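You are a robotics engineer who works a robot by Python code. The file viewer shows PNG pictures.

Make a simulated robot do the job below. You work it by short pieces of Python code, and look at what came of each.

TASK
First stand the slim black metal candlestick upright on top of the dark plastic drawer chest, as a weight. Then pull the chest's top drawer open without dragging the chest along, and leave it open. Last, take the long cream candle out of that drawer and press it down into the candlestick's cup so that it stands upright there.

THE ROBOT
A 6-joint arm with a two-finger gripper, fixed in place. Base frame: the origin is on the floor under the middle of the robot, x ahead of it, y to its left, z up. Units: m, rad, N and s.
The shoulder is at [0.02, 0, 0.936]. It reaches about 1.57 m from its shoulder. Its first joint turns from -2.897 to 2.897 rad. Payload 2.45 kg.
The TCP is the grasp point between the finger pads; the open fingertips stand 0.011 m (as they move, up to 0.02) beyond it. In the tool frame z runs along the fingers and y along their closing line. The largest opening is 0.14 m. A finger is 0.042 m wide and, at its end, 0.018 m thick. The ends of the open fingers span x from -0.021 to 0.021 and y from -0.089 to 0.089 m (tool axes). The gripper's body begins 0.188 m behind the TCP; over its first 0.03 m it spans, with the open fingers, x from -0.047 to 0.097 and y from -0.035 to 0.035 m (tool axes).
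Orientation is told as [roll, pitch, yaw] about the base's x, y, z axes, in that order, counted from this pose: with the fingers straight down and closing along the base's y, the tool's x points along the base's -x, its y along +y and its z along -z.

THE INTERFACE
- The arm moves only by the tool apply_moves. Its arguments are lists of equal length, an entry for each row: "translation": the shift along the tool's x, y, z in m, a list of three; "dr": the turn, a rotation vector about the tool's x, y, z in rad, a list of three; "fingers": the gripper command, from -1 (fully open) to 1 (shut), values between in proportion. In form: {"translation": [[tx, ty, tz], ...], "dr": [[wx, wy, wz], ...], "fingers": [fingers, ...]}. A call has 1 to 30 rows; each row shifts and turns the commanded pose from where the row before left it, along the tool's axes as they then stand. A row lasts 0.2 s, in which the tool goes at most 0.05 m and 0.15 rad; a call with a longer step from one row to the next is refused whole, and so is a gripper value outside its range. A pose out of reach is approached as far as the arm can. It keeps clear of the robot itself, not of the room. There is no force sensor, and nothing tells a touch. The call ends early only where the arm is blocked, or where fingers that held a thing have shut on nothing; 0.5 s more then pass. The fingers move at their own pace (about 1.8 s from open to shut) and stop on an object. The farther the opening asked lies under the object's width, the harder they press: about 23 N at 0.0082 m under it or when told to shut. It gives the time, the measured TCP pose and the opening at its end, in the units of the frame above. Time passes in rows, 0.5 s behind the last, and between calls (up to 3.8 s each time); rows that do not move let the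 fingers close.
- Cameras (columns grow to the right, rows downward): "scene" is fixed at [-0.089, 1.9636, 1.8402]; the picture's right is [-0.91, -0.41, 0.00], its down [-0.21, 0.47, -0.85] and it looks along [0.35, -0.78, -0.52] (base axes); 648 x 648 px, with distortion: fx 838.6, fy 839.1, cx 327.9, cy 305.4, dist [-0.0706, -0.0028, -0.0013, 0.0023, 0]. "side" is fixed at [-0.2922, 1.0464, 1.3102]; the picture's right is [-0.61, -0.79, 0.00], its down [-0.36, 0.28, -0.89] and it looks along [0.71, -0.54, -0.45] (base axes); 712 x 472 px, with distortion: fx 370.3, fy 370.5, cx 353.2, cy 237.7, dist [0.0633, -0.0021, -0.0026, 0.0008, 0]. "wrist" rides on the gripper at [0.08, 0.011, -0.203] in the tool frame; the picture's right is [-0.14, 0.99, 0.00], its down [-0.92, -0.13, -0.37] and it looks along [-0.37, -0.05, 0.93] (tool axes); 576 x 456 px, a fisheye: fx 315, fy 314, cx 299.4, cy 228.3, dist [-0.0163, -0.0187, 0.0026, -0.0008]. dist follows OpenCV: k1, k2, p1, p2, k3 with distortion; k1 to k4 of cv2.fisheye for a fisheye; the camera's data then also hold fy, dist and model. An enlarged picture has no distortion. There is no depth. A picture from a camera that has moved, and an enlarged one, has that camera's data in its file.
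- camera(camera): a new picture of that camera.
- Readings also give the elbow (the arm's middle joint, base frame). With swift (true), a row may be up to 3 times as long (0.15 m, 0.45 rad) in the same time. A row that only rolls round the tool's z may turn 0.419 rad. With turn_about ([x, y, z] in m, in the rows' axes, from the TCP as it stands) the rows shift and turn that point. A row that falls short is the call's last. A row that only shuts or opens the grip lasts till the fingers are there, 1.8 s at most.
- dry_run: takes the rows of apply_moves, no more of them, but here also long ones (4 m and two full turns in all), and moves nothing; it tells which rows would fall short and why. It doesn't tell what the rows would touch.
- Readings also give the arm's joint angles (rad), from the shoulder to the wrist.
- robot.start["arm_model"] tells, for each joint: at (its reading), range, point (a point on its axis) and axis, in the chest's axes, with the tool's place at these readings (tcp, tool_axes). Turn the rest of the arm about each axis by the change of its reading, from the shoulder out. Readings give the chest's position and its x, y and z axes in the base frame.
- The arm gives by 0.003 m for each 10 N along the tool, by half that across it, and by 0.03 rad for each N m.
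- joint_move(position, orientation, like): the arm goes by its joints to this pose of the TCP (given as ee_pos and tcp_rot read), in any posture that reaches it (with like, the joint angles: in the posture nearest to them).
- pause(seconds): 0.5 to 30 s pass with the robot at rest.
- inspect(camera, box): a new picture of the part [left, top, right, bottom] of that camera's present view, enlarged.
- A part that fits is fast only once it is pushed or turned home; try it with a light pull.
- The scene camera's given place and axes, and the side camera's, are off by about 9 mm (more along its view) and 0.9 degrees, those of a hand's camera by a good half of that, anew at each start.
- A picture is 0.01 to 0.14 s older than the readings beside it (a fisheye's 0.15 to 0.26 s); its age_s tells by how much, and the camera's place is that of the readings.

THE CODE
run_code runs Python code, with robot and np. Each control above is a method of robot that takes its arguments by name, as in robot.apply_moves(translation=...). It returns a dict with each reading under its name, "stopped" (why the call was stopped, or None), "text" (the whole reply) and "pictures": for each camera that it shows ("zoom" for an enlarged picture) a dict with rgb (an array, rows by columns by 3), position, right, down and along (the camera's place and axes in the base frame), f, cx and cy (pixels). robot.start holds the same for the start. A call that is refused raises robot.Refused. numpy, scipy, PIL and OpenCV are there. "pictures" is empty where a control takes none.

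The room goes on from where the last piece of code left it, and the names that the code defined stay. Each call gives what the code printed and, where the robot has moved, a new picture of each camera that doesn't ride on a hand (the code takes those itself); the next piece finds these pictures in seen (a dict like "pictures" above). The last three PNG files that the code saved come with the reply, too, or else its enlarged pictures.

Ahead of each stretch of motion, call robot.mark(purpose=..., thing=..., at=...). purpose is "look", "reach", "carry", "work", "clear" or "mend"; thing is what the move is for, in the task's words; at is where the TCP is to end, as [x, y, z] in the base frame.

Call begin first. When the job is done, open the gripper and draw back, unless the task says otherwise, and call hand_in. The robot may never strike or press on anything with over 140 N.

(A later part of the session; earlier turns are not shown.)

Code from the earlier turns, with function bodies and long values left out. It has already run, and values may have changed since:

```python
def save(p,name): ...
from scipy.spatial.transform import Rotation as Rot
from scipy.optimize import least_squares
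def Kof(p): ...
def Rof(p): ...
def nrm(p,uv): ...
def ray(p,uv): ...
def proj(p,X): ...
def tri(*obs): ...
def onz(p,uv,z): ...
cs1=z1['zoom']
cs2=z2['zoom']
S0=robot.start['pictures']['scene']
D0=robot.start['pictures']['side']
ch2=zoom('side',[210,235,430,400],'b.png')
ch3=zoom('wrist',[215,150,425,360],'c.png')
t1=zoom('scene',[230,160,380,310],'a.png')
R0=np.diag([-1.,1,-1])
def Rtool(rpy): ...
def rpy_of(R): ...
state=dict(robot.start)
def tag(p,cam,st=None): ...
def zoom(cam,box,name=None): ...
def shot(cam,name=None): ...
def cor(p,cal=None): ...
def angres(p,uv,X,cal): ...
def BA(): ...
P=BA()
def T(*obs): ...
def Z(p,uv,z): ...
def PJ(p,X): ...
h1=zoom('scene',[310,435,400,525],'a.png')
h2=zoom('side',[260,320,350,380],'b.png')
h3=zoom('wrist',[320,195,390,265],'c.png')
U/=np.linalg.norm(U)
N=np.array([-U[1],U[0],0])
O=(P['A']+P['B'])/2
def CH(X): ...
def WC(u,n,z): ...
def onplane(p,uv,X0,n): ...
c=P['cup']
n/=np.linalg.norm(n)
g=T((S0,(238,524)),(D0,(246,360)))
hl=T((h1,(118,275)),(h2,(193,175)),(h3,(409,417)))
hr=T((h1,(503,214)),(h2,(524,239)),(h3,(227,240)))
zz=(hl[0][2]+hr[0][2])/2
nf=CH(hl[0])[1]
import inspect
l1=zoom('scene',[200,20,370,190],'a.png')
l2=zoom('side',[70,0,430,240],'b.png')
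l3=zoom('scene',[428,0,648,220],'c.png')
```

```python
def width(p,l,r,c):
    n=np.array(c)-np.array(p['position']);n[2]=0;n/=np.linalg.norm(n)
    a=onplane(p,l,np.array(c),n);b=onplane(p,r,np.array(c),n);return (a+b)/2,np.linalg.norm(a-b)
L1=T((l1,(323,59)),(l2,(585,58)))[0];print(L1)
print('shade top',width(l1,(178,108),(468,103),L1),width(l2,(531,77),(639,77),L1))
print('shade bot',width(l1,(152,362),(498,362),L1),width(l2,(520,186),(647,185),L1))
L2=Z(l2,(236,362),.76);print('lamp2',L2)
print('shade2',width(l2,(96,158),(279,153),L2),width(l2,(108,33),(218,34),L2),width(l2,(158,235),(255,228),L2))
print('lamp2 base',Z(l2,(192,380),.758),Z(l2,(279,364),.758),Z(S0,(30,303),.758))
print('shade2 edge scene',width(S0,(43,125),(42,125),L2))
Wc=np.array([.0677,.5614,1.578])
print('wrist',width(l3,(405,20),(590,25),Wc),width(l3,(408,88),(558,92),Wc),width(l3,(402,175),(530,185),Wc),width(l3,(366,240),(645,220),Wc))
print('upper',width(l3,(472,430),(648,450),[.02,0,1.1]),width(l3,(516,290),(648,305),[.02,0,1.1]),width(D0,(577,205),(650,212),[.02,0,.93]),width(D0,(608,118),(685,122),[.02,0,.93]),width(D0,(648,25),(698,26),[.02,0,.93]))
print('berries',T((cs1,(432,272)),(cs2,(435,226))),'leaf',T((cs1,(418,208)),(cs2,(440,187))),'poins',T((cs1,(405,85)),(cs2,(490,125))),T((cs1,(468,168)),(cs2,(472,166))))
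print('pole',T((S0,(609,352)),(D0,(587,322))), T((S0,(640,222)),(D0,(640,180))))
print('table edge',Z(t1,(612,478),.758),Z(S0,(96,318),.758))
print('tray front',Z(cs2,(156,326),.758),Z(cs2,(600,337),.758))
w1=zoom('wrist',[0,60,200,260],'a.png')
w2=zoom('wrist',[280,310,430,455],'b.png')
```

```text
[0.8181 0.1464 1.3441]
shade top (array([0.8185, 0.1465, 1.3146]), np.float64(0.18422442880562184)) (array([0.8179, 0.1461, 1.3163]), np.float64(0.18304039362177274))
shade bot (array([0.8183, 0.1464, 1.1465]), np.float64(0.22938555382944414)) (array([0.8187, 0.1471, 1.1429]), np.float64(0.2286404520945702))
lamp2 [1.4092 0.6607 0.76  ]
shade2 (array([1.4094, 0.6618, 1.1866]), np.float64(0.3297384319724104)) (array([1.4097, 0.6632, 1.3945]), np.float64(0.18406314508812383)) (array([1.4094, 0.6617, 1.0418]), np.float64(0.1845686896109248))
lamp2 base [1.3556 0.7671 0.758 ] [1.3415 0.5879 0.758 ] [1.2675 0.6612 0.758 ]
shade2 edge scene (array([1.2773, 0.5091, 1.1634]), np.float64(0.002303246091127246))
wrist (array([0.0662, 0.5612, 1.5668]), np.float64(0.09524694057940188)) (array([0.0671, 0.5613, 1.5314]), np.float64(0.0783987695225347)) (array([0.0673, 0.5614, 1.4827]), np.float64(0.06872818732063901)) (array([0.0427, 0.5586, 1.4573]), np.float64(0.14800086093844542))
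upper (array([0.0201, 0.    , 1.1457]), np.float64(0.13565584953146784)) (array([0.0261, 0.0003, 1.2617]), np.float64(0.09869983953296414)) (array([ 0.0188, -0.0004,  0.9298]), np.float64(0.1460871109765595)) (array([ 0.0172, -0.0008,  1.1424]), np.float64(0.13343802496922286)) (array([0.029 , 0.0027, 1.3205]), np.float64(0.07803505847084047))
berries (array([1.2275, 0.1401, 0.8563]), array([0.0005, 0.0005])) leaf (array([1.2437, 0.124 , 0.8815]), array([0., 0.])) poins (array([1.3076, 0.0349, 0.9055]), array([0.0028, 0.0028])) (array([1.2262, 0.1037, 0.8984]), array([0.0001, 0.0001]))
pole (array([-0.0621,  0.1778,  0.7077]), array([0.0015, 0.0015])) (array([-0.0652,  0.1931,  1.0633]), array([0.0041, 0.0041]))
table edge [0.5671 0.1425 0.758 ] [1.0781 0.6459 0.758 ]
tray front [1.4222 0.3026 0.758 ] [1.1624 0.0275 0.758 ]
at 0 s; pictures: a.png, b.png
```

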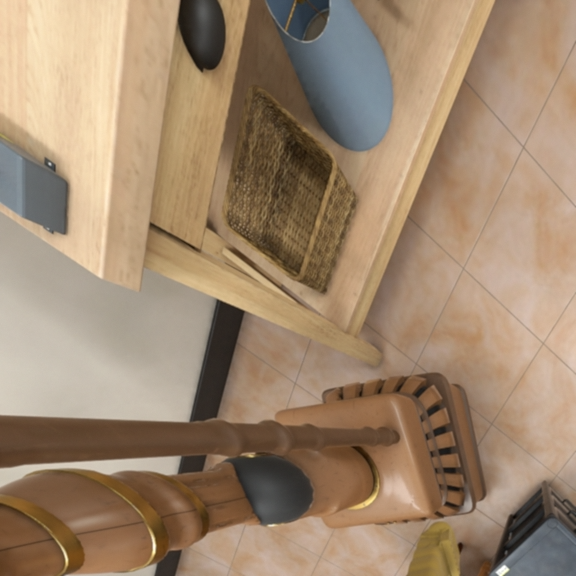

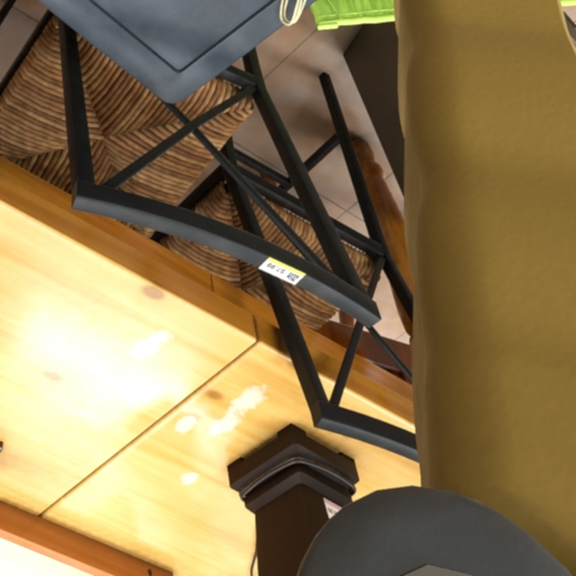

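```python
AM=robot.start['arm_model'];CP=np.array(robot.start['chest position'])
q_at=np.array(AM['at']);AP=np.array(AM['point'])+CP;AX=np.array(AM['axis']);RG=np.array(AM['range'])
T0=np.array(AM['tcp'])+CP;RT0=np.array(AM['tool_axes']).T
def fk(q):
    R=np.eye(3);t=np.zeros(3);J=[]
    for i in range(7):
        J.append(R@AP[i]+t)
        if i==2: continue
        Ri=Rot.from_rotvec(AX[i]/np.linalg.norm(AX[i])*(q[i]-q_at[i])).as_matrix()
        t=R@(AP[i]-Ri@AP[i])+t;R=R@Ri
    return R@T0+t,R@RT0,np.array(J)
IDX=[0,1,3,4,5,6]
def ik(p,R,q0):
    def f(x):
        q=np.zeros(7);q[IDX]=x;a,B,_=fk(q);return np.r_[a-p,.3*Rot.from_matrix(B@R.T).as_rotvec()]
    s=least_squares(f,np.array(q0)[IDX],method='lm');q=np.zeros(7);q[IDX]=s.x
    return q,np.linalg.norm(s.fun),min((q-RG[:,0])[IDX].min(),(RG[:,1]-q)[IDX].min())
def Rh(psi,th,roll=0):
    # heading psi, pitch down th (deg); roll 0: camera under/behind; 180: camera on top
    return Rot.from_euler('z',psi,degrees=True).as_matrix()@Rot.from_euler('y',-(90-th),degrees=True).as_matrix()@R0@Rot.from_euler('z',roll,degrees=True).as_matrix()
def spheres(q,op=.14):
    p,R,J=fk(q);S=[]
    for s in np.linspace(.15,1,14): S.append((J[1]+(J[3]-J[1])*s,.068 if s<.5 else .055,'upper'))
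    S.append((J[3],.07,'elbow'))
    for s in np.linspace(0,1,6): S.append((J[3]+(J[4]-J[3])*s,.06,'fore'))
    for s in np.linspace(0,1,12): S.append((J[4]+(J[5]-J[4])*s,.052,'fore'))
    for z in(-.28,-.25,-.21): S.append((p+R@[0,0,z],.048,'body'))
    S.append((p+R@[.08,.011,-.21],.028,'cam'))
    for sg in(-1,1):
        for s in np.linspace(0,1,8): S.append((p+R@[0,sg*(.025+(op/2+.009-.025)*s),-.18+.18*s],.022,'fing'))
    return S
def dcone(X,c,z0,z1,r0,r1):
    r=np.hypot(*(X[:2]-c));zs=np.linspace(z0,z1,15);rs=np.linspace(r0,r1,15)
    return np.min(np.hypot(np.maximum(r-rs,0),X[2]-zs))
def dseg(X,a,b):
    a=np.array(a);b=np.array(b);t=np.clip((X-a)@(b-a)/((b-a)@(b-a)),0,1);return np.linalg.norm(X-a-t*(b-a))
def dbox(x,lo,hi): return np.linalg.norm(np.maximum(0,np.maximum(np.array(lo)-x,x-np.array(hi))))
OBS={'shade1':lambda X:dcone(X,L1[:2],1.143,1.32,.115,.092),'stem1':lambda X:min(dcone(X,L1[:2],.9,1.345,.03,.02),dcone(X,L1[:2],.76,.92,.08,.06)),
'shade2':lambda X:dcone(X,np.array([1.39,.66]),1.16,1.4,.2,.12),'body2':lambda X:dcone(X,np.array([1.39,.66]),.76,1.08,.13,.13),
'chair':lambda X:min(dseg(X,[.674,.468,.85],[.897,.766,.85]),dseg(X,[1.069,.696,.85],[1.3,1.0,.85]))-.025,
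'pole':lambda X:dseg(X,[-.062,.178,.7],[-.07,.2,1.8])-.022,
'chest':lambda X:dbox(CH(X),[-.195,-.3,0],[.195,.023,.705]),
'bin':lambda X:min(dbox(CH(X),[.21,-.15,0],[.65,.45,.42]),dseg(X,[.741,.787,.56],[.749,1.147,.56])),
'flow':lambda X:min(np.linalg.norm(X-[1.2275,.14,.856])-.025,np.linalg.norm(X-[1.23,.10,.9])-.04,np.linalg.norm(X-[1.15,-.05,.85])-.17),
'sidecam':lambda X:np.linalg.norm(X-[-.292,1.046,1.31])-.06}
def clear(q,op=.14):
    S=spheres(q,op);return {k:min((round(f(X)-r,3),n) for X,r,n in S) for k,f in OBS.items()}
G=np.array([1.2455,.2282,.885])
for th in(0,10,20,30,40):
    for psi in(-35,-45,-55,-65):
        R=Rh(psi,th);q,e,m=ik(G+.008*R[:,2],R,[-.4,1.1,0,.8,-1.2,1.2,1.2]);c=clear(q)
        print(th,psi,q.round(2),round(e,4),round(m,2),[(k,float(v[0]),v[1]) for k,v in c.items() if v[0]<.12])
print('console leg',Z(w1,(378,362),0),Z(w1,(140,292),.8),Z(w1,(178,0),.8))
```

```text
0 -35 [-0.4   1.05  0.    1.31 -1.99  1.19  2.44] 0.0 0.56 [('shade1', -0.001, 'fore'), ('stem1', 0.09, 'fore'), ('flow', -0.007, 'fing')]
0 -45 [-0.42  1.11  0.    1.16 -1.81  1.29  2.3 ] 0.0 0.7 [('shade1', 0.017, 'fore'), ('stem1', 0.108, 'fore'), ('flow', 0.004, 'fing')]
0 -55 [-0.43  1.19  0.    0.96 -1.67  1.42  2.16] 0.0 0.58 [('shade1', 0.032, 'fore'), ('stem1', 0.118, 'fore'), ('flow', 0.016, 'fing')]
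0 -65 [-0.44  1.31  0.    0.7  -1.57  1.57  2.  ] 0.0 0.44 [('shade1', 0.062, 'elbow'), ('stem1', 0.119, 'fore'), ('chair', 0.117, 'fore'), ('flow', 0.028, 'fing')]
10 -35 [-0.39  1.    0.    1.31 -1.84  1.04  2.33] 0.0 0.67 [('shade1', 0.002, 'fore'), ('stem1', 0.088, 'fore'), ('flow', -0.008, 'fing')]
10 -45 [-0.42  1.06  0.    1.16 -1.65  1.17  2.2 ] 0.0 0.8 [('shade1', 0.016, 'fore'), ('stem1', 0.105, 'fore'), ('flow', 0.003, 'fing')]
10 -55 [-0.43  1.15  0.    0.96 -1.51  1.33  2.09] 0.0 0.68 [('shade1', 0.024, 'fore'), ('stem1', 0.115, 'fore'), ('flow', 0.015, 'fing')]
10 -65 [-0.43  1.26  0.    0.7  -1.41  1.5   1.96] 0.0 0.51 [('shade1', 0.041, 'fore'), ('stem1', 0.116, 'fore'), ('flow', 0.028, 'fing')]
20 -35 [-0.38  0.96  0.    1.28 -1.64  0.91  2.16] 0.0 0.84 [('shade1', -0.001, 'fore'), ('stem1', 0.081, 'fore'), ('flow', -0.008, 'fing')]
20 -45 [-0.4   1.03  0.    1.13 -1.47  1.07  2.07] 0.0 0.94 [('shade1', 0.011, 'fore'), ('stem1', 0.096, 'fore'), ('flow', 0.003, 'fing')]
20 -55 [-0.42  1.11  0.    0.95 -1.34  1.25  1.98] 0.0 0.76 [('shade1', 0.018, 'fore'), ('stem1', 0.106, 'fore'), ('flow', 0.015, 'fing')]
20 -65 [-0.42  1.22  0.    0.7  -1.25  1.44  1.89] 0.0 0.57 [('shade1', 0.02, 'fore'), ('stem1', 0.108, 'fore'), ('flow', 0.027, 'fing')]
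30 -35 [-0.36  0.94  0.    1.23 -1.38  0.82  1.93] 0.0 1.07 [('shade1', -0.01, 'fore'), ('stem1', 0.069, 'fore'), ('flow', -0.009, 'fing')]
30 -45 [-0.39  1.    0.    1.09 -1.25  1.    1.89] 0.0 1.01 [('shade1', -0.001, 'fore'), ('stem1', 0.082, 'fore'), ('flow', 0.003, 'fing')]
30 -55 [-0.4   1.08  0.    0.91 -1.15  1.19  1.85] 0.0 0.82 [('shade1', 0.006, 'fore'), ('stem1', 0.091, 'fore'), ('flow', 0.015, 'fing')]
30 -65 [-0.4   1.19  0.    0.67 -1.07  1.4   1.81] 0.0 0.61 [('shade1', 0.004, 'fore'), ('stem1', 0.094, 'fore'), ('shade2', 0.116, 'fore'), ('flow', 0.027, 'fing')]
40 -35 [-0.34  0.93  0.    1.15 -1.07  0.79  1.65] 0.0 1.12 [('shade1', -0.025, 'fore'), ('stem1', 0.052, 'fore'), ('flow', -0.009, 'fing')]
40 -45 [-0.36  0.99  0.    1.03 -1.    0.97  1.68] 0.0 0.99 [('shade1', -0.018, 'fore'), ('stem1', 0.062, 'fore'), ('flow', 0.003, 'fing')]
40 -55 [-0.37  1.07  0.    0.86 -0.94  1.17  1.71] 0.0 0.83 [('shade1', -0.011, 'fore'), ('stem1', 0.071, 'fore'), ('flow', 0.015, 'fing')]
40 -65 [-0.38  1.17  0.    0.63 -0.89  1.38  1.71] 0.0 0.6 [('shade1', -0.014, 'fore'), ('stem1', 0.075, 'fore'), ('shade2', 0.095, 'fore'), ('flow', 0.028, 'fing')]
console leg [-0.4427 -0.1491  0.    ] [-0.3845 -0.1887  0.8   ] [-0.6905  0.1152  0.8   ]
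at 0 s; pictures: none, as the robot has not moved
```

```python
from scipy.interpolate import CubicSpline, PchipInterpolator
from scipy.spatial.transform import Slerp, RotationSpline
TE0=np.array([.5671,.1425,0]);TU=np.array([1.0781-.5671,.6459-.1425,0]);TU/=np.linalg.norm(TU);TN=np.array([TU[1],-TU[0],0])
OBS['table']=lambda X:dbox(np.array([(X-TE0)@TU,(X-TE0)@TN,X[2]]),[0,0,.65],[1.6,.95,.758])
cmd={'p':np.array(state['ee_pos']),'R':Rtool(state['tcp_rot']),'g':-1.}
def gcmd(w): return float(np.clip(1-2*w/.14,-1,1))
def resample(dense,vs=.045,ws=.13,ramp=3):
    ps=np.array([d[0] for d in dense]);Rs=Rot.from_matrix([d[1] for d in dense])
    ds=np.maximum(np.linalg.norm(np.diff(ps,axis=0),axis=1)/vs,(Rs[:-1].inv()*Rs[1:]).magnitude()/ws)+1e-9
    s=np.r_[0,np.cumsum(ds)];n=1
    while True:
        i=np.arange(n);v=np.minimum(1,np.minimum(i+1,n-i)/ramp)
        if v.sum()>=s[-1]: break
        n+=1
    t=np.minimum(np.cumsum(v)/v.sum()*s[-1],s[-1]);sl=Slerp(s,Rs)
    return [(np.array([np.interp(x,s,ps[:,k]) for k in range(3)]),sl(x).as_matrix()) for x in t]
def bez(ctrl,n=120):
    # Bezier through control poses (de Casteljau, also for the turns)
    out=[]
    for t in np.linspace(0,1,n):
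        c=[(np.array(p,float),Rot.from_matrix(R)) for p,R in ctrl]
        while len(c)>1: c=[(a[0]*(1-t)+b[0]*t,a[1]*Rot.from_rotvec((a[1].inv()*b[1]).as_rotvec()*t)) for a,b in zip(c,c[1:])]
        out.append((c[0][0],c[0][1].as_matrix()))
    return out
def rows(poses,start=None):
    p,R=start or (cmd['p'],cmd['R']);tr=[];dr=[]
    for a,B in poses:
        tr.append((R.T@(a-p)).tolist());dr.append(Rot.from_matrix(R.T@B).as_rotvec().tolist());p,R=a,B
    return tr,dr
def check(poses,op=.14,lim=.1,step=2,extra=None):
    q=np.array(state['joint angles'])
    for i,(p,R) in enumerate(poses):
        qp=q;q,e,m=ik(p,R,q)
        if i%step==0 or i==len(poses)-1:
            c=clear(q,op);ex=''
            if extra: ex=[(k,round(min(f(p+R@np.array(x))-r for x,r in extra),3)) for k,f in OBS.items()];ex=[(k,float(v)) for k,v in ex if v<lim]
            print(i,p.round(3),q[IDX].round(2),'dq%.2f e%.3f m%.2f'%(np.abs(q-qp).max(),e,m),[(k,float(v[0]),v[1]) for k,v in c.items() if v[0]<lim],ex)
def dry(poses):
    tr,dr=rows(poses if len(poses)<=30 else [poses[i] for i in np.linspace(0,len(poses)-1,30).round().astype(int)])
    print(robot.dry_run(translation=tr,dr=dr,fingers=[cmd['g']]*len(tr))['text'])
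def go(poses,g=None):
    global state,last
    if g is None: g=cmd['g']
    gs=list(g) if np.ndim(g) else [g]*len(poses)
    for i in range(0,len(poses),30):
        tr,dr=rows(poses[i:i+30]);last=robot.apply_moves(translation=tr,dr=dr,fingers=[float(x) for x in gs[i:i+30]]);state=last
        cmd['p'],cmd['R']=poses[i:i+30][-1];cmd['g']=float(gs[i:i+30][-1])
        if last['stopped']: print('STOPPED',last['stopped']);break
    print(last['text']);print('err',np.array(state['ee_pos'])-cmd['p'],Rot.from_matrix(Rtool(state['tcp_rot'])@cmd['R'].T).as_rotvec())
def here(): return (cmd['p'],cmd['R'])
Rg=Rh(-67,7);G=np.array([1.2455,.2282,.882])
pre=G-.15*Rg[:,2]+[-.012,0,.012]
qs=np.array(state['joint angles']);qs,_,_=ik(*here(),qs);qe,e,m=ik(pre,Rg,[-.5,1.2,0,.8,-1.5,1.6,1.9]);print(qe,e,m)
qm=(qs+qe)/2+np.array([.12,.08,0,.1,0,0,0])
dense=[fk(qs*(1-t)**2+2*t*(1-t)*qm+t*t*qe)[:2] for t in np.linspace(0,1,200)]
path=resample(dense,.0495,.14,2.5);print(len(path));check(path,.12,.15);dry(path)
```

```text
[-0.5678  1.2954  0.      0.5986 -1.4011  1.6882  1.914 ] 5.175091083984407e-16 0.31892042815318367
28
0 [0.084 0.571 1.254] [-1.47 -0.03  1.8  -0.02  1.38  1.49] dq0.02 e0.000 m0.63 [('pole', 0.027, 'fore')] 
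2 [0.16  0.608 1.235] [-1.4   0.07  1.73 -0.11  1.4   1.52] dq0.05 e0.000 m0.61 [('pole', 0.039, 'fore')] 
4 [0.248 0.639 1.212] [-1.32  0.17  1.66 -0.2   1.42  1.55] dq0.05 e0.000 m0.59 [('pole', 0.042, 'elbow')] 
6 [0.339 0.66  1.189] [-1.25  0.27  1.59 -0.3   1.44  1.58] dq0.05 e0.000 m0.56 [('pole', 0.057, 'upper')] 
8 [0.431 0.672 1.164] [-1.18  0.36  1.51 -0.4   1.46  1.61] dq0.05 e0.000 m0.54 [('pole', 0.061, 'upper')] 
10 [0.523 0.674 1.138] [-1.11  0.46  1.43 -0.49  1.49  1.64] dq0.05 e0.000 m0.52 [('pole', 0.07, 'upper')] 
12 [0.616 0.667 1.112] [-1.04  0.56  1.35 -0.59  1.51  1.67] dq0.05 e0.000 m0.50 [('pole', 0.077, 'upper')] 
14 [0.706 0.651 1.084] [-0.98  0.65  1.27 -0.69  1.53  1.7 ] dq0.05 e0.000 m0.48 [('pole', 0.084, 'upper')] 
16 [0.795 0.627 1.056] [-0.91  0.75  1.18 -0.79  1.55  1.73] dq0.05 e0.000 m0.46 [('chair', 0.144, 'fing'), ('pole', 0.09, 'upper')] 
18 [0.881 0.594 1.028] [-0.84  0.85  1.08 -0.89  1.58  1.76] dq0.05 e0.000 m0.43 [('chair', 0.147, 'fing'), ('pole', 0.095, 'upper')] 
20 [0.963 0.552 1.   ] [-0.78  0.95  0.98 -1.    1.6   1.79] dq0.06 e0.000 m0.41 [('chair', 0.132, 'cam'), ('pole', 0.101, 'upper')] 
22 [1.039 0.501 0.971] [-0.71  1.05  0.87 -1.12  1.63  1.83] dq0.06 e0.000 m0.38 [('chair', 0.092, 'cam'), ('pole', 0.108, 'upper')] 
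24 [1.109 0.442 0.943] [-0.65  1.16  0.75 -1.25  1.65  1.87] dq0.06 e0.000 m0.35 [('body2', 0.136, 'fing'), ('chair', 0.05, 'cam'), ('pole', 0.115, 'upper'), ('table', 0.142, 'cam')] 
26 [1.164 0.38  0.918] [-0.58  1.27  0.63 -1.37  1.68  1.9 ] dq0.06 e0.000 m0.33 [('shade1', 0.143, 'elbow'), ('body2', 0.131, 'fing'), ('chair', 0.046, 'fore'), ('pole', 0.122, 'upper'), ('table', 0.084, 'cam')] 
27 [1.175 0.365 0.912] [-0.57  1.3   0.6  -1.4   1.69  1.91] dq0.03 e0.000 m0.32 [('shade1', 0.137, 'elbow'), ('body2', 0.13, 'fing'), ('chair', 0.033, 'fore'), ('pole', 0.123, 'upper'), ('table', 0.072, 'cam')] 
would fall short: row 1, 2, 3, 4, 5, 6, 7, 8, 9, 10, 11, 12, 13, 14, 15, 16, 17, 18, 19, 20, 21, 22, 23, 24, 25, 26, 27, 28 (row 1: the arm would meet the robot's body; short by 0.01 m and 0.017 rad; another posture of the arm reaches the last pose)
at 0 s; pictures: scene, side
```

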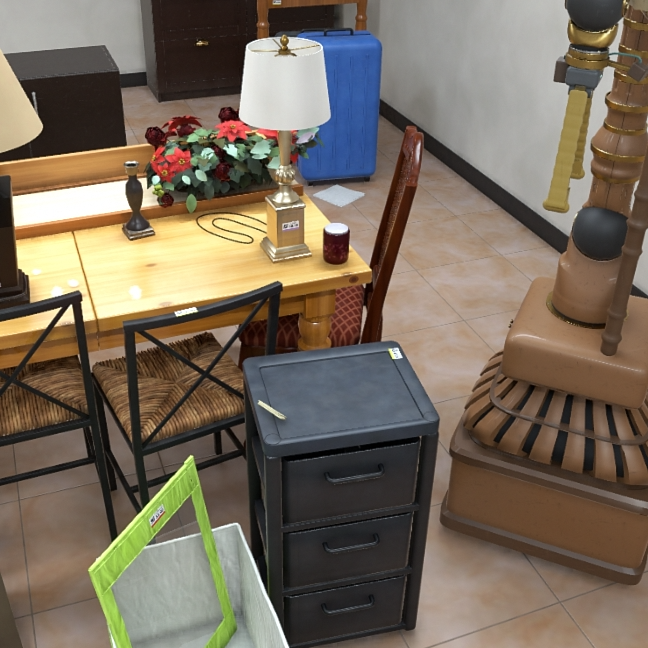

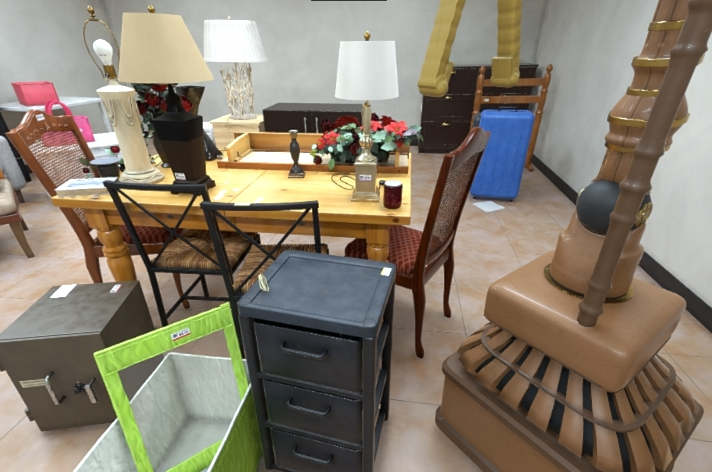

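```python
def dtxt(poses):
    tr,dr=rows(poses if len(poses)<=30 else [poses[i] for i in np.linspace(0,len(poses)-1,30).round().astype(int)])
    return robot.dry_run(translation=tr,dr=dr,fingers=[cmd['g']]*len(tr))['text']
for d in ([.04,0,0],[0,.04,0],[0,0,-.04],[0,0,.04],[.04,.02,0],[-.02,0,0],[.04,.02,-.01]):
    print(d,dtxt([(cmd['p']+d,cmd['R'])]))
qa=qs.copy();qa[0]+=.4
for q2 in (0.1,.3,.6,.9,1.2):
    qb=qa.copy();qb[1]=q2;qb[3]=1.3
    seq=[fk(qa)[:2],fk(qb)[:2]]
    for k in range(20):
        qc=qb.copy();qc[0]=-1.2-.03*k;seq.append(fk(qc)[:2])
    print(q2,dtxt(seq))
m1=zoom('side',[592,0,712,80],'a.png');m2=zoom('wrist',[0,110,120,250],'b.png')
```

```text
[0.04, 0, 0] every row is in reach
[0, 0.04, 0] would fall short: row 1 (row 1: the arm would meet the robot's body; short by 0.031 m and 0.0 rad; no clear posture reaches the last pose from here; it does with the tool turned by [0.192, 0.192, 0.0] rad about the base axes)
[0, 0, -0.04] would fall short: row 1 (row 1: the arm would meet the robot's body; short by 0.036 m and 0.0 rad; no clear posture reaches the last pose from here; it does with the tool turned by [0.0, 0.524, 0.0] rad about the base axes)
[0, 0, 0.04] every row is in reach
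[0.04, 0.02, 0] every row is in reach
[-0.02, 0, 0] every row is in reach
[0.04, 0.02, -0.01] would fall short: row 1 (row 1: the arm would meet the robot's body; short by 0.026 m and 0.0 rad; no clear posture reaches the last pose from here; it does with the tool turned by [0.0, 0.262, 0.0] rad about the base axes)
0.1 would fall short: row 2, 3, 4, 5, 6, 7, 8, 9, 10, 11, 12, 13, 14, 15, 16, 17, 18, 19, 20, 21, 22 (row 2: the arm would meet the robot's body; short by 0.126 m and 0.157 rad; no clear posture reaches the last pose from here; it does with the tool turned by [0.122, 0.209, 0.07] rad about the base axes)
0.3 would fall short: row 2, 3, 4, 5, 6, 7, 8, 9, 10, 11, 12, 13, 14, 15, 16, 17, 18, 19, 20, 21, 22 (row 2: the arm would meet the robot's body; short by 0.238 m and 0.122 rad; no clear posture reaches the last pose from here)
0.6 would fall short: row 2, 3, 4, 5, 6, 7, 8, 9, 10, 11, 12, 13, 14, 15, 16, 17, 18, 19, 20, 21, 22 (row 2: the arm would meet the robot's body; short by 0.38 m and 0.122 rad; no clear posture reaches the last pose from here)
0.9 would fall short: row 2, 3, 4, 5, 6, 7, 8, 9, 10, 11, 12, 13, 14, 15, 16, 17, 18, 19, 20, 21, 22 (row 2: the arm would meet the robot's body; short by 0.562 m and 0.401 rad; no clear posture reaches the last pose from here)
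1.2 would fall short: row 2, 3, 4, 5, 6, 7, 8, 9, 10, 11, 12, 13, 14, 15, 16, 17, 18, 19, 20, 21, 22 (row 2: the arm would meet the robot's body; short by 0.746 m and 0.681 rad; no clear posture reaches the last pose from here)
at 0 s; pictures: scene, side, a.png, b.png
```

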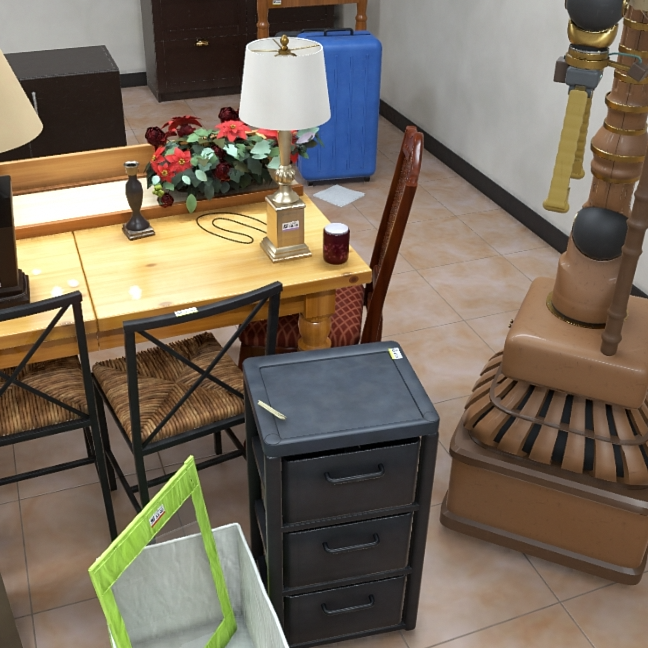

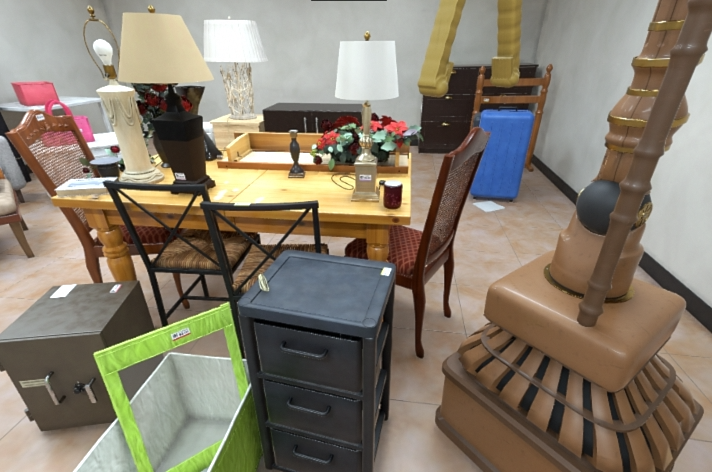

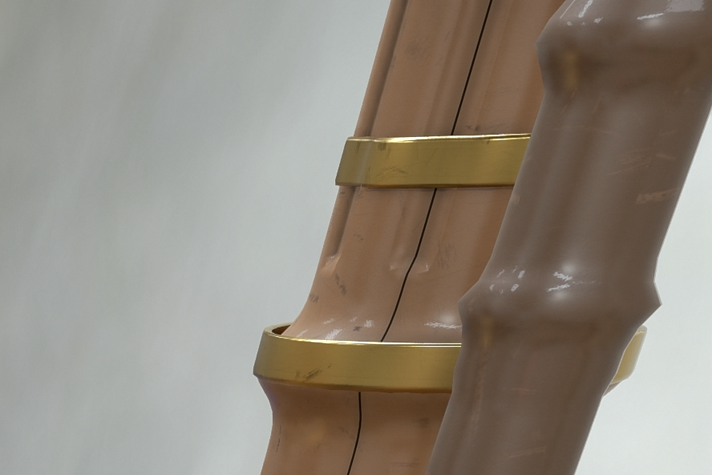

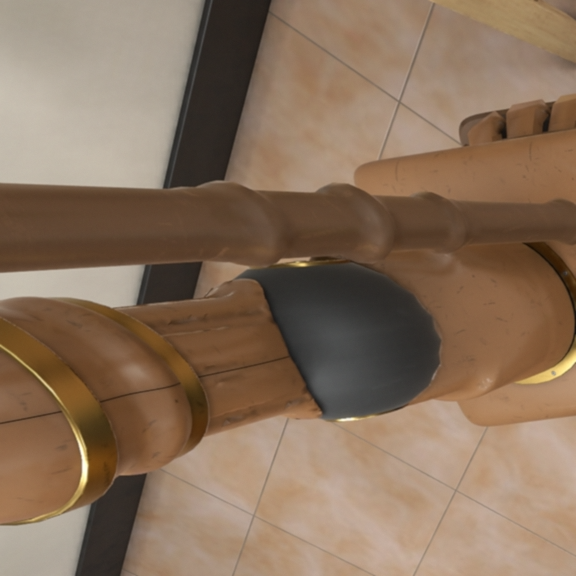

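```python
import re
def firstfail(txt):
    m=re.search(r'\(row (\d+): ([^;]*);',txt);return (int(m.group(1))-1,m.group(2)) if m else (None,'ok')
for q4 in (1.81,1.3,.7):
  for q1 in np.arange(-2.2,.01,.15):
    qa=qs.copy();qa[1]=-.2;qa[3]=1.4
    qb=qa.copy();qb[0]=(q1+qa[0])/2;qc=qa.copy();qc[0]=q1;qd=qc.copy();qd[3]=q4
    seq=[fk(x)[:2] for x in(qa,qb,qc,qd)];l=np.arange(-.15,1.35,.06)
    for q2 in l:
        qx=qd.copy();qx[1]=q2;seq.append(fk(qx)[:2])
    try:
        i,why=firstfail(dtxt(seq));print(q4,round(q1,2),None if i is None else (round(l[i-4],2) if i>=4 else 'early%d'%i),why)
    except robot.Refused as e: print(q4,q1,e)
m1=zoom('scene',[568,0,648,80],'a.png')
```

```text
1.81 -2.2 0.09 the arm would meet the robot's body
1.81 -2.05 -0.03 the arm would meet the robot's body
1.81 -1.9 -0.03 the arm would meet the robot's body
1.81 -1.75 -0.03 the arm would meet the robot's body
1.81 -1.6 -0.03 the arm would meet the robot's body
1.81 -1.45 0.03 the arm would meet the robot's body
1.81 -1.3 0.09 the arm would meet the robot's body
1.81 -1.15 0.09 the arm would meet the robot's body
1.81 -1.0 0.15 the arm would meet the robot's body
1.81 -0.85 None ok
1.81 -0.7 None ok
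1.81 -0.55 None ok
1.81 -0.4 None ok
1.81 -0.25 None ok
1.81 -0.1 None ok
1.3 -2.2 0.09 the arm would meet the robot's body
1.3 -2.05 0.03 the arm would meet the robot's body
1.3 -1.9 0.09 the arm would meet the robot's body
1.3 -1.75 0.09 the arm would meet the robot's body
1.3 -1.6 0.09 the arm would meet the robot's body
1.3 -1.45 0.09 the arm would meet the robot's body
1.3 -1.3 0.09 the arm would meet the robot's body
1.3 -1.15 0.03 the arm would meet the robot's body
1.3 -1.0 0.15 the arm would meet the robot's body
1.3 -0.85 None ok
1.3 -0.7 None ok
1.3 -0.55 None ok
1.3 -0.4 None ok
1.3 -0.25 None ok
1.3 -0.1 None ok
0.7 -2.2 0.09 the arm would meet the robot's body
0.7 -2.05 0.03 the arm would meet the robot's body
0.7 -1.9 0.09 the arm would meet the robot's body
0.7 -1.75 0.09 the arm would meet the robot's body
0.7 -1.6 0.09 the arm would meet the robot's body
0.7 -1.45 0.09 the arm would meet the robot's body
0.7 -1.3 0.09 the arm would meet the robot's body
0.7 -1.15 0.03 the arm would meet the robot's body
0.7 -1.0 0.15 the arm would meet the robot's body
0.7 -0.85 None ok
0.7 -0.7 None ok
0.7 -0.55 None ok
0.7 -0.4 None ok
0.7 -0.25 None ok
0.7 -0.1 None ok
at 0 s; pictures: scene, side, a.png
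```

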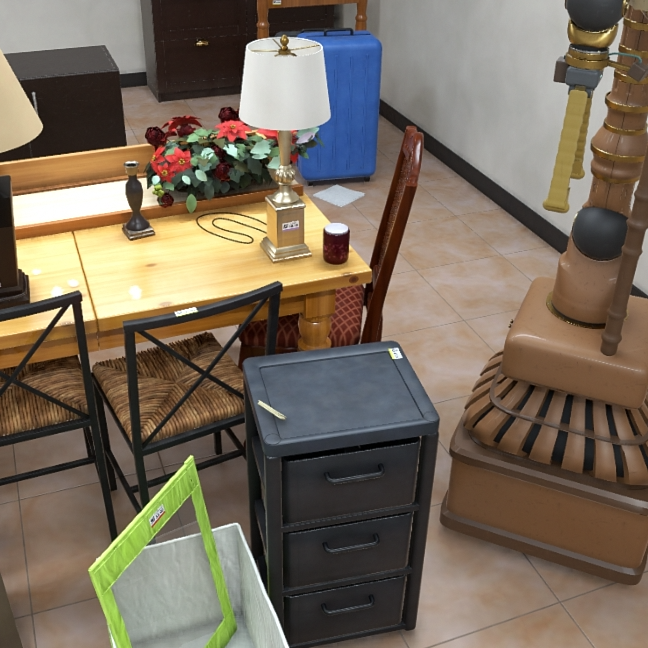

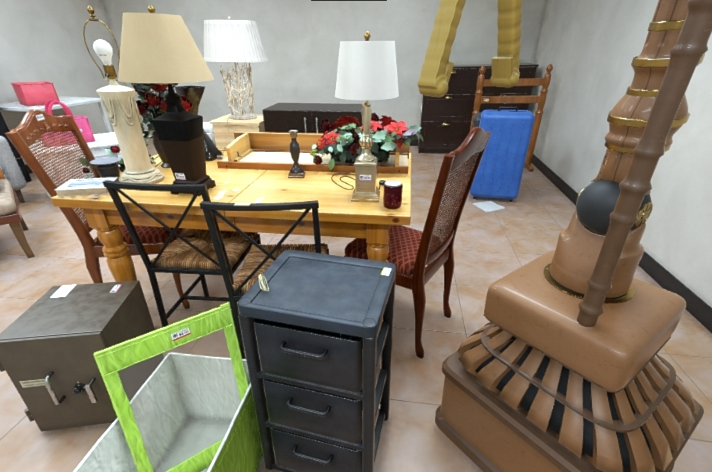

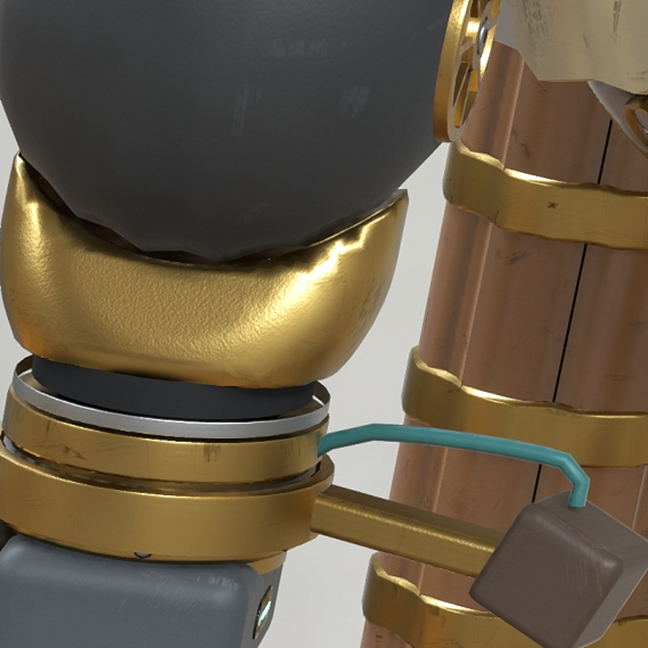

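```python
LIM={}
for q4 in (2.2,1.5):
  for q2 in (.1,.15,.2,.25,.3,.4,.5,.55,.6,.65,.7,.8,.9,1.1,1.3):
    qa=qs.copy();qa[0]=-1.1;qa[1]=-.1
    qb=qa.copy();qb[0]=-.7;qc=qb.copy();qc[1]=q2;qc[3]=q4;qc[5]=.6
    seq=[fk(x)[:2] for x in(qa,qb,qc)];l=-.76-.035*np.arange(27)
    for q1 in l:
        qx=qc.copy();qx[0]=q1;seq.append(fk(qx)[:2])
    try:
        i,why=firstfail(dtxt(seq));print(q4,q2,None if i is None else (round(l[i-3],2) if i>=3 else 'early%d'%i),why)
    except robot.Refused as e: print(q4,q2,e)
```

```text
2.2 0.1 -1.04 the arm would meet the robot's body
2.2 0.15 -1.01 the arm would meet the robot's body
2.2 0.2 -0.97 the arm would meet the robot's body
2.2 0.25 -1.04 the arm would meet the robot's body
2.2 0.3 -1.14 the arm would meet the robot's body
2.2 0.4 -1.42 the arm would meet the robot's body
2.2 0.5 -1.6 the arm would meet the robot's body
2.2 0.55 -1.6 the arm would meet the robot's body
2.2 0.6 -1.6 the arm would meet the robot's body
2.2 0.65 -1.6 the arm would meet the robot's body
2.2 0.7 -1.6 the arm would meet the robot's body
2.2 0.8 -1.6 the arm would meet the robot's body
2.2 0.9 -1.56 the arm would meet the robot's body
2.2 1.1 -1.56 the arm would meet the robot's body
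2.2 1.3 early2 the arm would meet the robot's body
1.5 0.1 -1.04 the arm would meet the robot's body
1.5 0.15 -1.01 the arm would meet the robot's body
1.5 0.2 -1.01 the arm would meet the robot's body
1.5 0.25 -1.04 the arm would meet the robot's body
1.5 0.3 -1.14 the arm would meet the robot's body
1.5 0.4 -1.42 the arm would meet the robot's body
1.5 0.5 -1.6 the arm would meet the robot's body
1.5 0.55 -1.6 the arm would meet the robot's body
1.5 0.6 -1.6 the arm would meet the robot's body
1.5 0.65 -1.6 the arm would meet the robot's body
1.5 0.7 -1.6 the arm would meet the robot's body
1.5 0.8 -1.6 the arm would meet the robot's body
1.5 0.9 -1.56 the arm would meet the robot's body
1.5 1.1 -1.56 the arm would meet the robot's body
1.5 1.3 -1.56 the arm would meet the robot's body
at 0 s; pictures: scene, side
```

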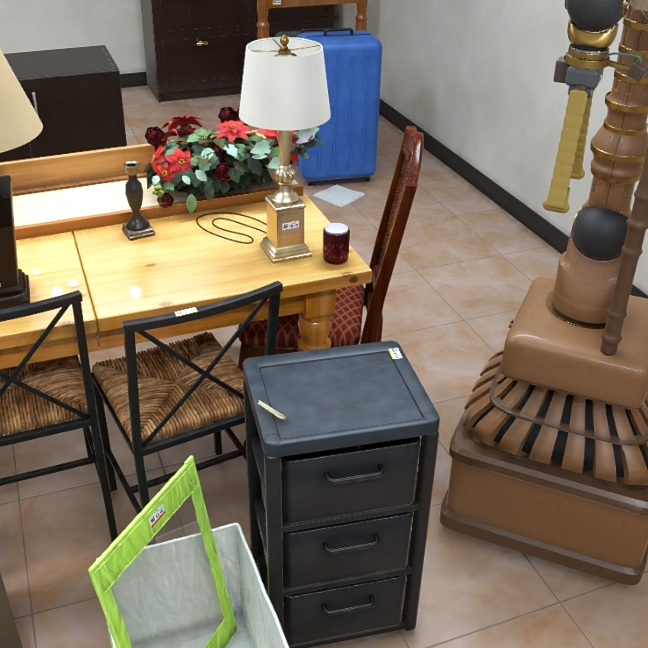

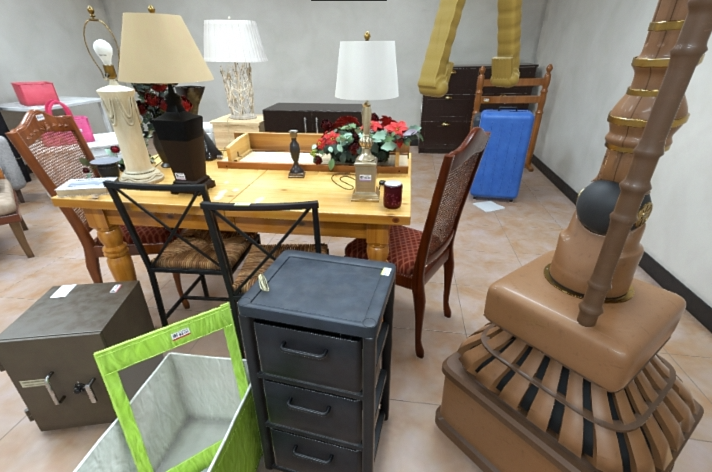

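```python
del OBS['pole']
def qbez(ctrl,n=200):
    out=[]
    for t in np.linspace(0,1,n):
        c=[np.array(x,float) for x in ctrl]
        while len(c)>1: c=[a*(1-t)+b*t for a,b in zip(c,c[1:])]
        out.append(fk(c[0])[:2])
    return out
Rg=Rh(-67,7);Rp=Rh(-66,14)
pre=G-.13*Rg[:,2]+[-.005,0,.015]
qe,e,m=ik(pre,Rp,qe);print(qe,e,m)
d=qe-qs
c1=qs+d*np.array([.95,.05,0,.05,.2,.3,.3]);c2=qs+d*np.array([.80,.55,0,.55,.6,.66,.66])
path=resample(qbez([qs,c1,c2,qe]),.0495,.14,2.5);print(len(path));check(path,.11,.15);dry(path)
check(resample(bez([(pre,Rp),(G-.05*Rg[:,2],Rg),(G+.008*Rg[:,2],Rg)]),.03),.10,.15)
```

```text
[-0.5436  1.2557  0.      0.6164 -1.3004  1.6143  1.8931] 8.296196165932496e-16 0.39282748111348864
27
0 [0.087 0.561 1.258] [-1.46 -0.04  1.81 -0.01  1.38  1.49] dq0.03 e0.000 m0.63 [] 
2 [0.175 0.551 1.257] [-1.33 -0.03  1.79 -0.05  1.39  1.51] dq0.07 e0.000 m0.62 [] 
4 [0.272 0.535 1.256] [-1.19  0.01  1.76 -0.11  1.4   1.53] dq0.07 e0.000 m0.60 [] 
6 [0.369 0.514 1.254] [-1.07  0.06  1.72 -0.18  1.42  1.56] dq0.06 e0.000 m0.59 [] 
8 [0.465 0.493 1.25 ] [-0.96  0.12  1.66 -0.26  1.44  1.59] dq0.05 e0.000 m0.57 [] 
10 [0.561 0.472 1.242] [-0.87  0.21  1.58 -0.35  1.45  1.62] dq0.05 e0.000 m0.55 [] 
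12 [0.657 0.455 1.228] [-0.8   0.31  1.49 -0.45  1.47  1.65] dq0.05 e0.000 m0.53 [] 
14 [0.752 0.442 1.207] [-0.74  0.42  1.38 -0.56  1.49  1.69] dq0.06 e0.000 m0.51 [] 
16 [0.845 0.434 1.176] [-0.7   0.55  1.26 -0.68  1.51  1.72] dq0.07 e0.000 m0.49 [('shade1', 0.119, 'fing')] 
18 [0.935 0.428 1.135] [-0.67  0.69  1.13 -0.81  1.54  1.76] dq0.07 e0.000 m0.47 [('shade1', 0.118, 'fing')] 
20 [1.018 0.42  1.084] [-0.64  0.84  1.   -0.94  1.56  1.8 ] dq0.08 e0.000 m0.45 [] 
22 [1.094 0.404 1.022] [-0.61  1.    0.85 -1.08  1.58  1.83] dq0.08 e0.000 m0.43 [('shade2', 0.142, 'fing')] 
24 [1.158 0.374 0.954] [-0.57  1.16  0.7  -1.22  1.6   1.87] dq0.08 e0.000 m0.41 [('shade1', 0.135, 'fore'), ('shade2', 0.138, 'body'), ('body2', 0.144, 'fing'), ('chair', 0.096, 'cam')] 
26 [1.19  0.347 0.913] [-0.54  1.26  0.62 -1.3   1.61  1.89] dq0.03 e0.000 m0.39 [('shade1', 0.116, 'elbow'), ('body2', 0.132, 'body'), ('chair', 0.078, 'fore'), ('table', 0.1, 'cam')] 
would fall short: row 6, 7, 8, 9, 10, 11, 12, 13, 14, 15, 16, 17, 18, 19, 20, 21, 22, 23, 24, 25, 26, 27 (row 6: the arm would meet the robot's body; short by 0.012 m and 0.017 rad; another posture of the arm reaches the last pose)
0 [1.194 0.339 0.91 ] [-0.54  1.26  0.62 -1.31  1.61  1.9 ] dq1.31 e0.000 m0.39 [('shade1', 0.112, 'fore'), ('body2', 0.132, 'body'), ('chair', 0.075, 'fore'), ('table', 0.094, 'cam')] 
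2 [1.214 0.297 0.897] [-0.5   1.28  0.63 -1.38  1.6   1.92] dq0.04 e0.000 m0.41 [('shade1', 0.093, 'fore'), ('body2', 0.128, 'body'), ('chair', 0.074, 'fore'), ('flow', 0.109, 'fing'), ('table', 0.069, 'cam')] 
4 [1.237 0.247 0.885] [-0.46  1.3   0.63 -1.43  1.58  1.94] dq0.02 e0.000 m0.43 [('shade1', 0.07, 'fore'), ('stem1', 0.136, 'fore'), ('body2', 0.12, 'fore'), ('chair', 0.103, 'fore'), ('flow', 0.052, 'fing'), ('table', 0.047, 'cam')] 
6 [1.249 0.221 0.881] [-0.44  1.31  0.64 -1.44  1.56  1.94] dq0.01 e0.000 m0.45 [('shade1', 0.058, 'fore'), ('stem1', 0.117, 'fore'), ('body2', 0.121, 'fore'), ('chair', 0.126, 'fore'), ('flow', 0.024, 'fing'), ('table', 0.041, 'cam')]
at 0 s; pictures: scene, side
```

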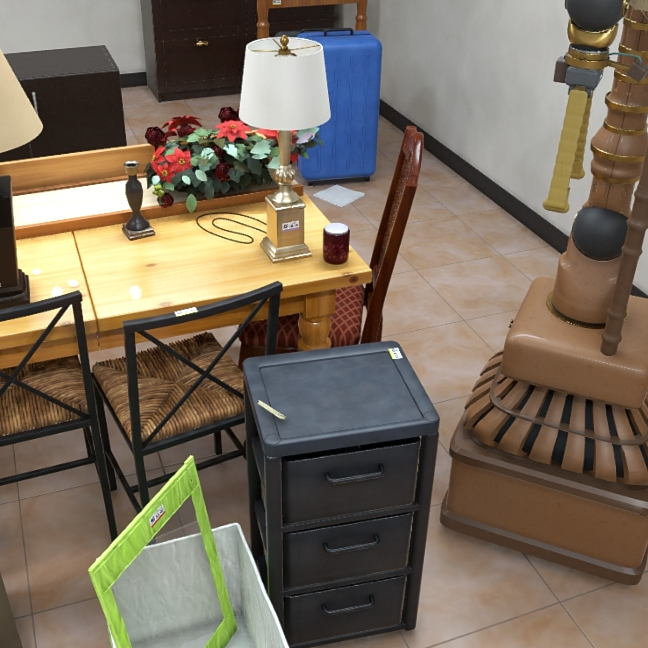

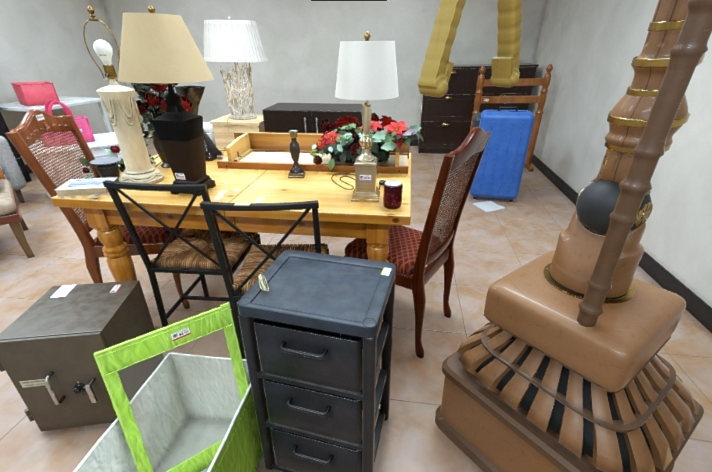

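```python
c1=qs+d*np.array([.85,-.10,0,.0,.15,.3,.25]);c2=qs+d*np.array([.85,.22,0,.28,.4,.5,.5]);c3=qs+d*np.array([.82,.66,0,.66,.7,.75,.75])
path=resample(qbez([qs,c1,c2,c3,qe]),.0495,.14,2.5);print(len(path));check(path,.11,.15);dry(path)
```

```text
28
0 [0.086 0.558 1.261] [-1.46 -0.05  1.81 -0.01  1.38  1.49] dq0.03 e0.000 m0.63 [] 
2 [0.171 0.534 1.273] [-1.32 -0.07  1.81 -0.05  1.39  1.51] dq0.07 e0.000 m0.62 [] 
4 [0.263 0.502 1.284] [-1.18 -0.07  1.79 -0.1   1.41  1.53] dq0.07 e0.000 m0.60 [] 
6 [0.355 0.468 1.294] [-1.04 -0.04  1.75 -0.17  1.42  1.56] dq0.07 e0.000 m0.58 [] 
8 [0.448 0.438 1.3  ] [-0.93  0.01  1.69 -0.25  1.44  1.59] dq0.06 e0.000 m0.56 [] 
10 [0.544 0.417 1.299] [-0.84  0.1   1.61 -0.35  1.46  1.63] dq0.05 e0.000 m0.55 [] 
12 [0.641 0.408 1.287] [-0.77  0.21  1.51 -0.46  1.48  1.66] dq0.06 e0.000 m0.53 [] 
14 [0.736 0.409 1.264] [-0.73  0.34  1.4  -0.57  1.5   1.69] dq0.07 e0.000 m0.51 [('shade1', 0.137, 'fing')] 
16 [0.828 0.416 1.228] [-0.7   0.48  1.28 -0.68  1.52  1.73] dq0.07 e0.000 m0.49 [('shade1', 0.11, 'fing')] 
18 [0.913 0.424 1.18 ] [-0.68  0.63  1.16 -0.8   1.54  1.76] dq0.07 e0.000 m0.47 [('shade1', 0.113, 'fing')] 
20 [0.992 0.427 1.122] [-0.66  0.78  1.03 -0.92  1.56  1.79] dq0.08 e0.000 m0.45 [('shade1', 0.139, 'fing')] 
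22 [1.065 0.42  1.057] [-0.63  0.94  0.9  -1.04  1.57  1.82] dq0.08 e0.000 m0.43 [('shade2', 0.143, 'fing')] 
24 [1.13  0.397 0.987] [-0.6   1.09  0.76 -1.16  1.59  1.86] dq0.08 e0.000 m0.41 [('shade2', 0.134, 'body'), ('chair', 0.119, 'cam')] 
26 [1.18  0.358 0.926] [-0.55  1.23  0.64 -1.28  1.61  1.89] dq0.06 e0.000 m0.40 [('shade1', 0.121, 'fore'), ('body2', 0.135, 'fing'), ('chair', 0.091, 'cam'), ('table', 0.118, 'cam')] 
27 [1.19  0.347 0.913] [-0.54  1.26  0.62 -1.3   1.61  1.89] dq0.03 e0.000 m0.39 [('shade1', 0.116, 'elbow'), ('body2', 0.132, 'body'), ('chair', 0.078, 'fore'), ('table', 0.1, 'cam')] 
every row is in reach
at 0 s; pictures: scene, side
```

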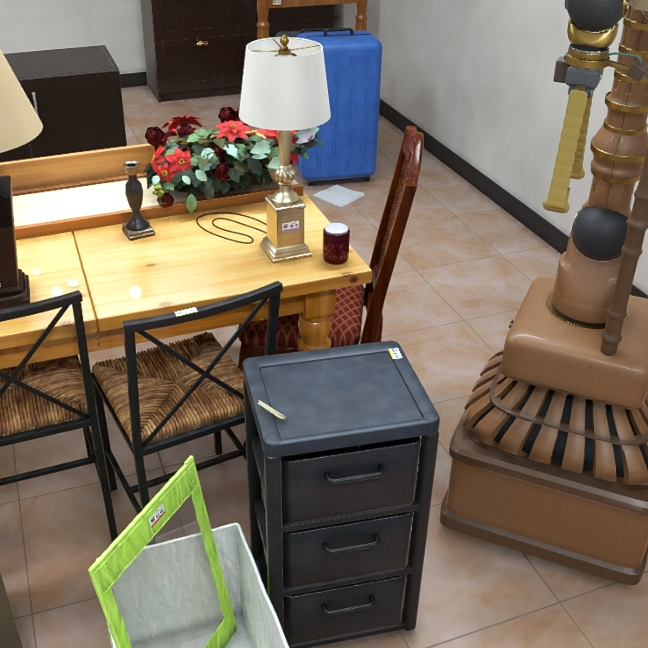

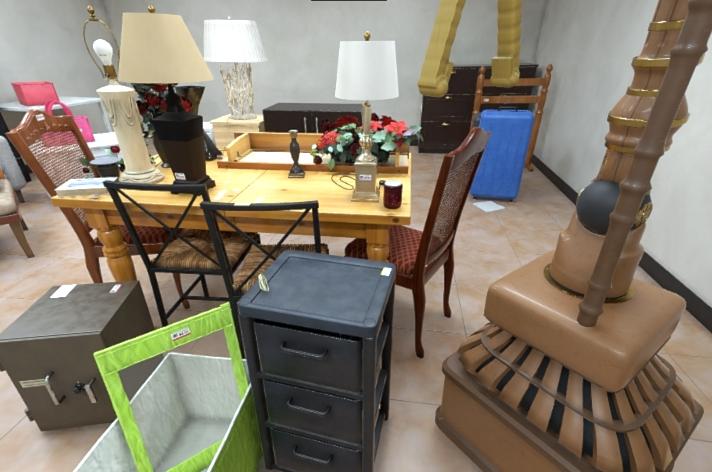

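```python
robot.mark(purpose='reach',thing='slim black metal candlestick',at=(G+.008*Rg[:,2]).tolist())
go(path,gcmd(.105))
w3=shot('wrist','a.png')
s3=zoom('scene',[40,120,260,340],'b.png');d3=zoom('side',[210,100,390,220],'c.png')
print(PJ(w3,[P['cup'],G,P['csL'],P['csR']]))
```

```text
clock: 6.1
ee_pos: [1.1893, 0.3467, 0.9115]
tcp_rot: [0.006, -1.322, -1.16]
grip_width: 0.1048
joint angles: [-0.545, 1.253, 0.0, 0.618, -1.295, 1.614, 1.897]
elbow: [0.6033, 0.3509, 1.1107]
joints allow a turn about the tool's z of: [1.047, -4.887]
chest position: [-0.0002, -0.0003, 0.9359]
chest axes: [[1.0, 0.0, -0.0002], [0.0, 1.0, -0.0001], [0.0002, 0.0001, 1.0]]
err [-0.0008 -0.0003 -0.0013] [ 0.0047  0.0005 -0.0023]
[[309.9218 257.3859]
 [300.1232 182.1304]
 [296.3899  58.8507]
 [239.763   80.8335]]
at 6 s; pictures: scene, side, a.png, b.png, c.png
```

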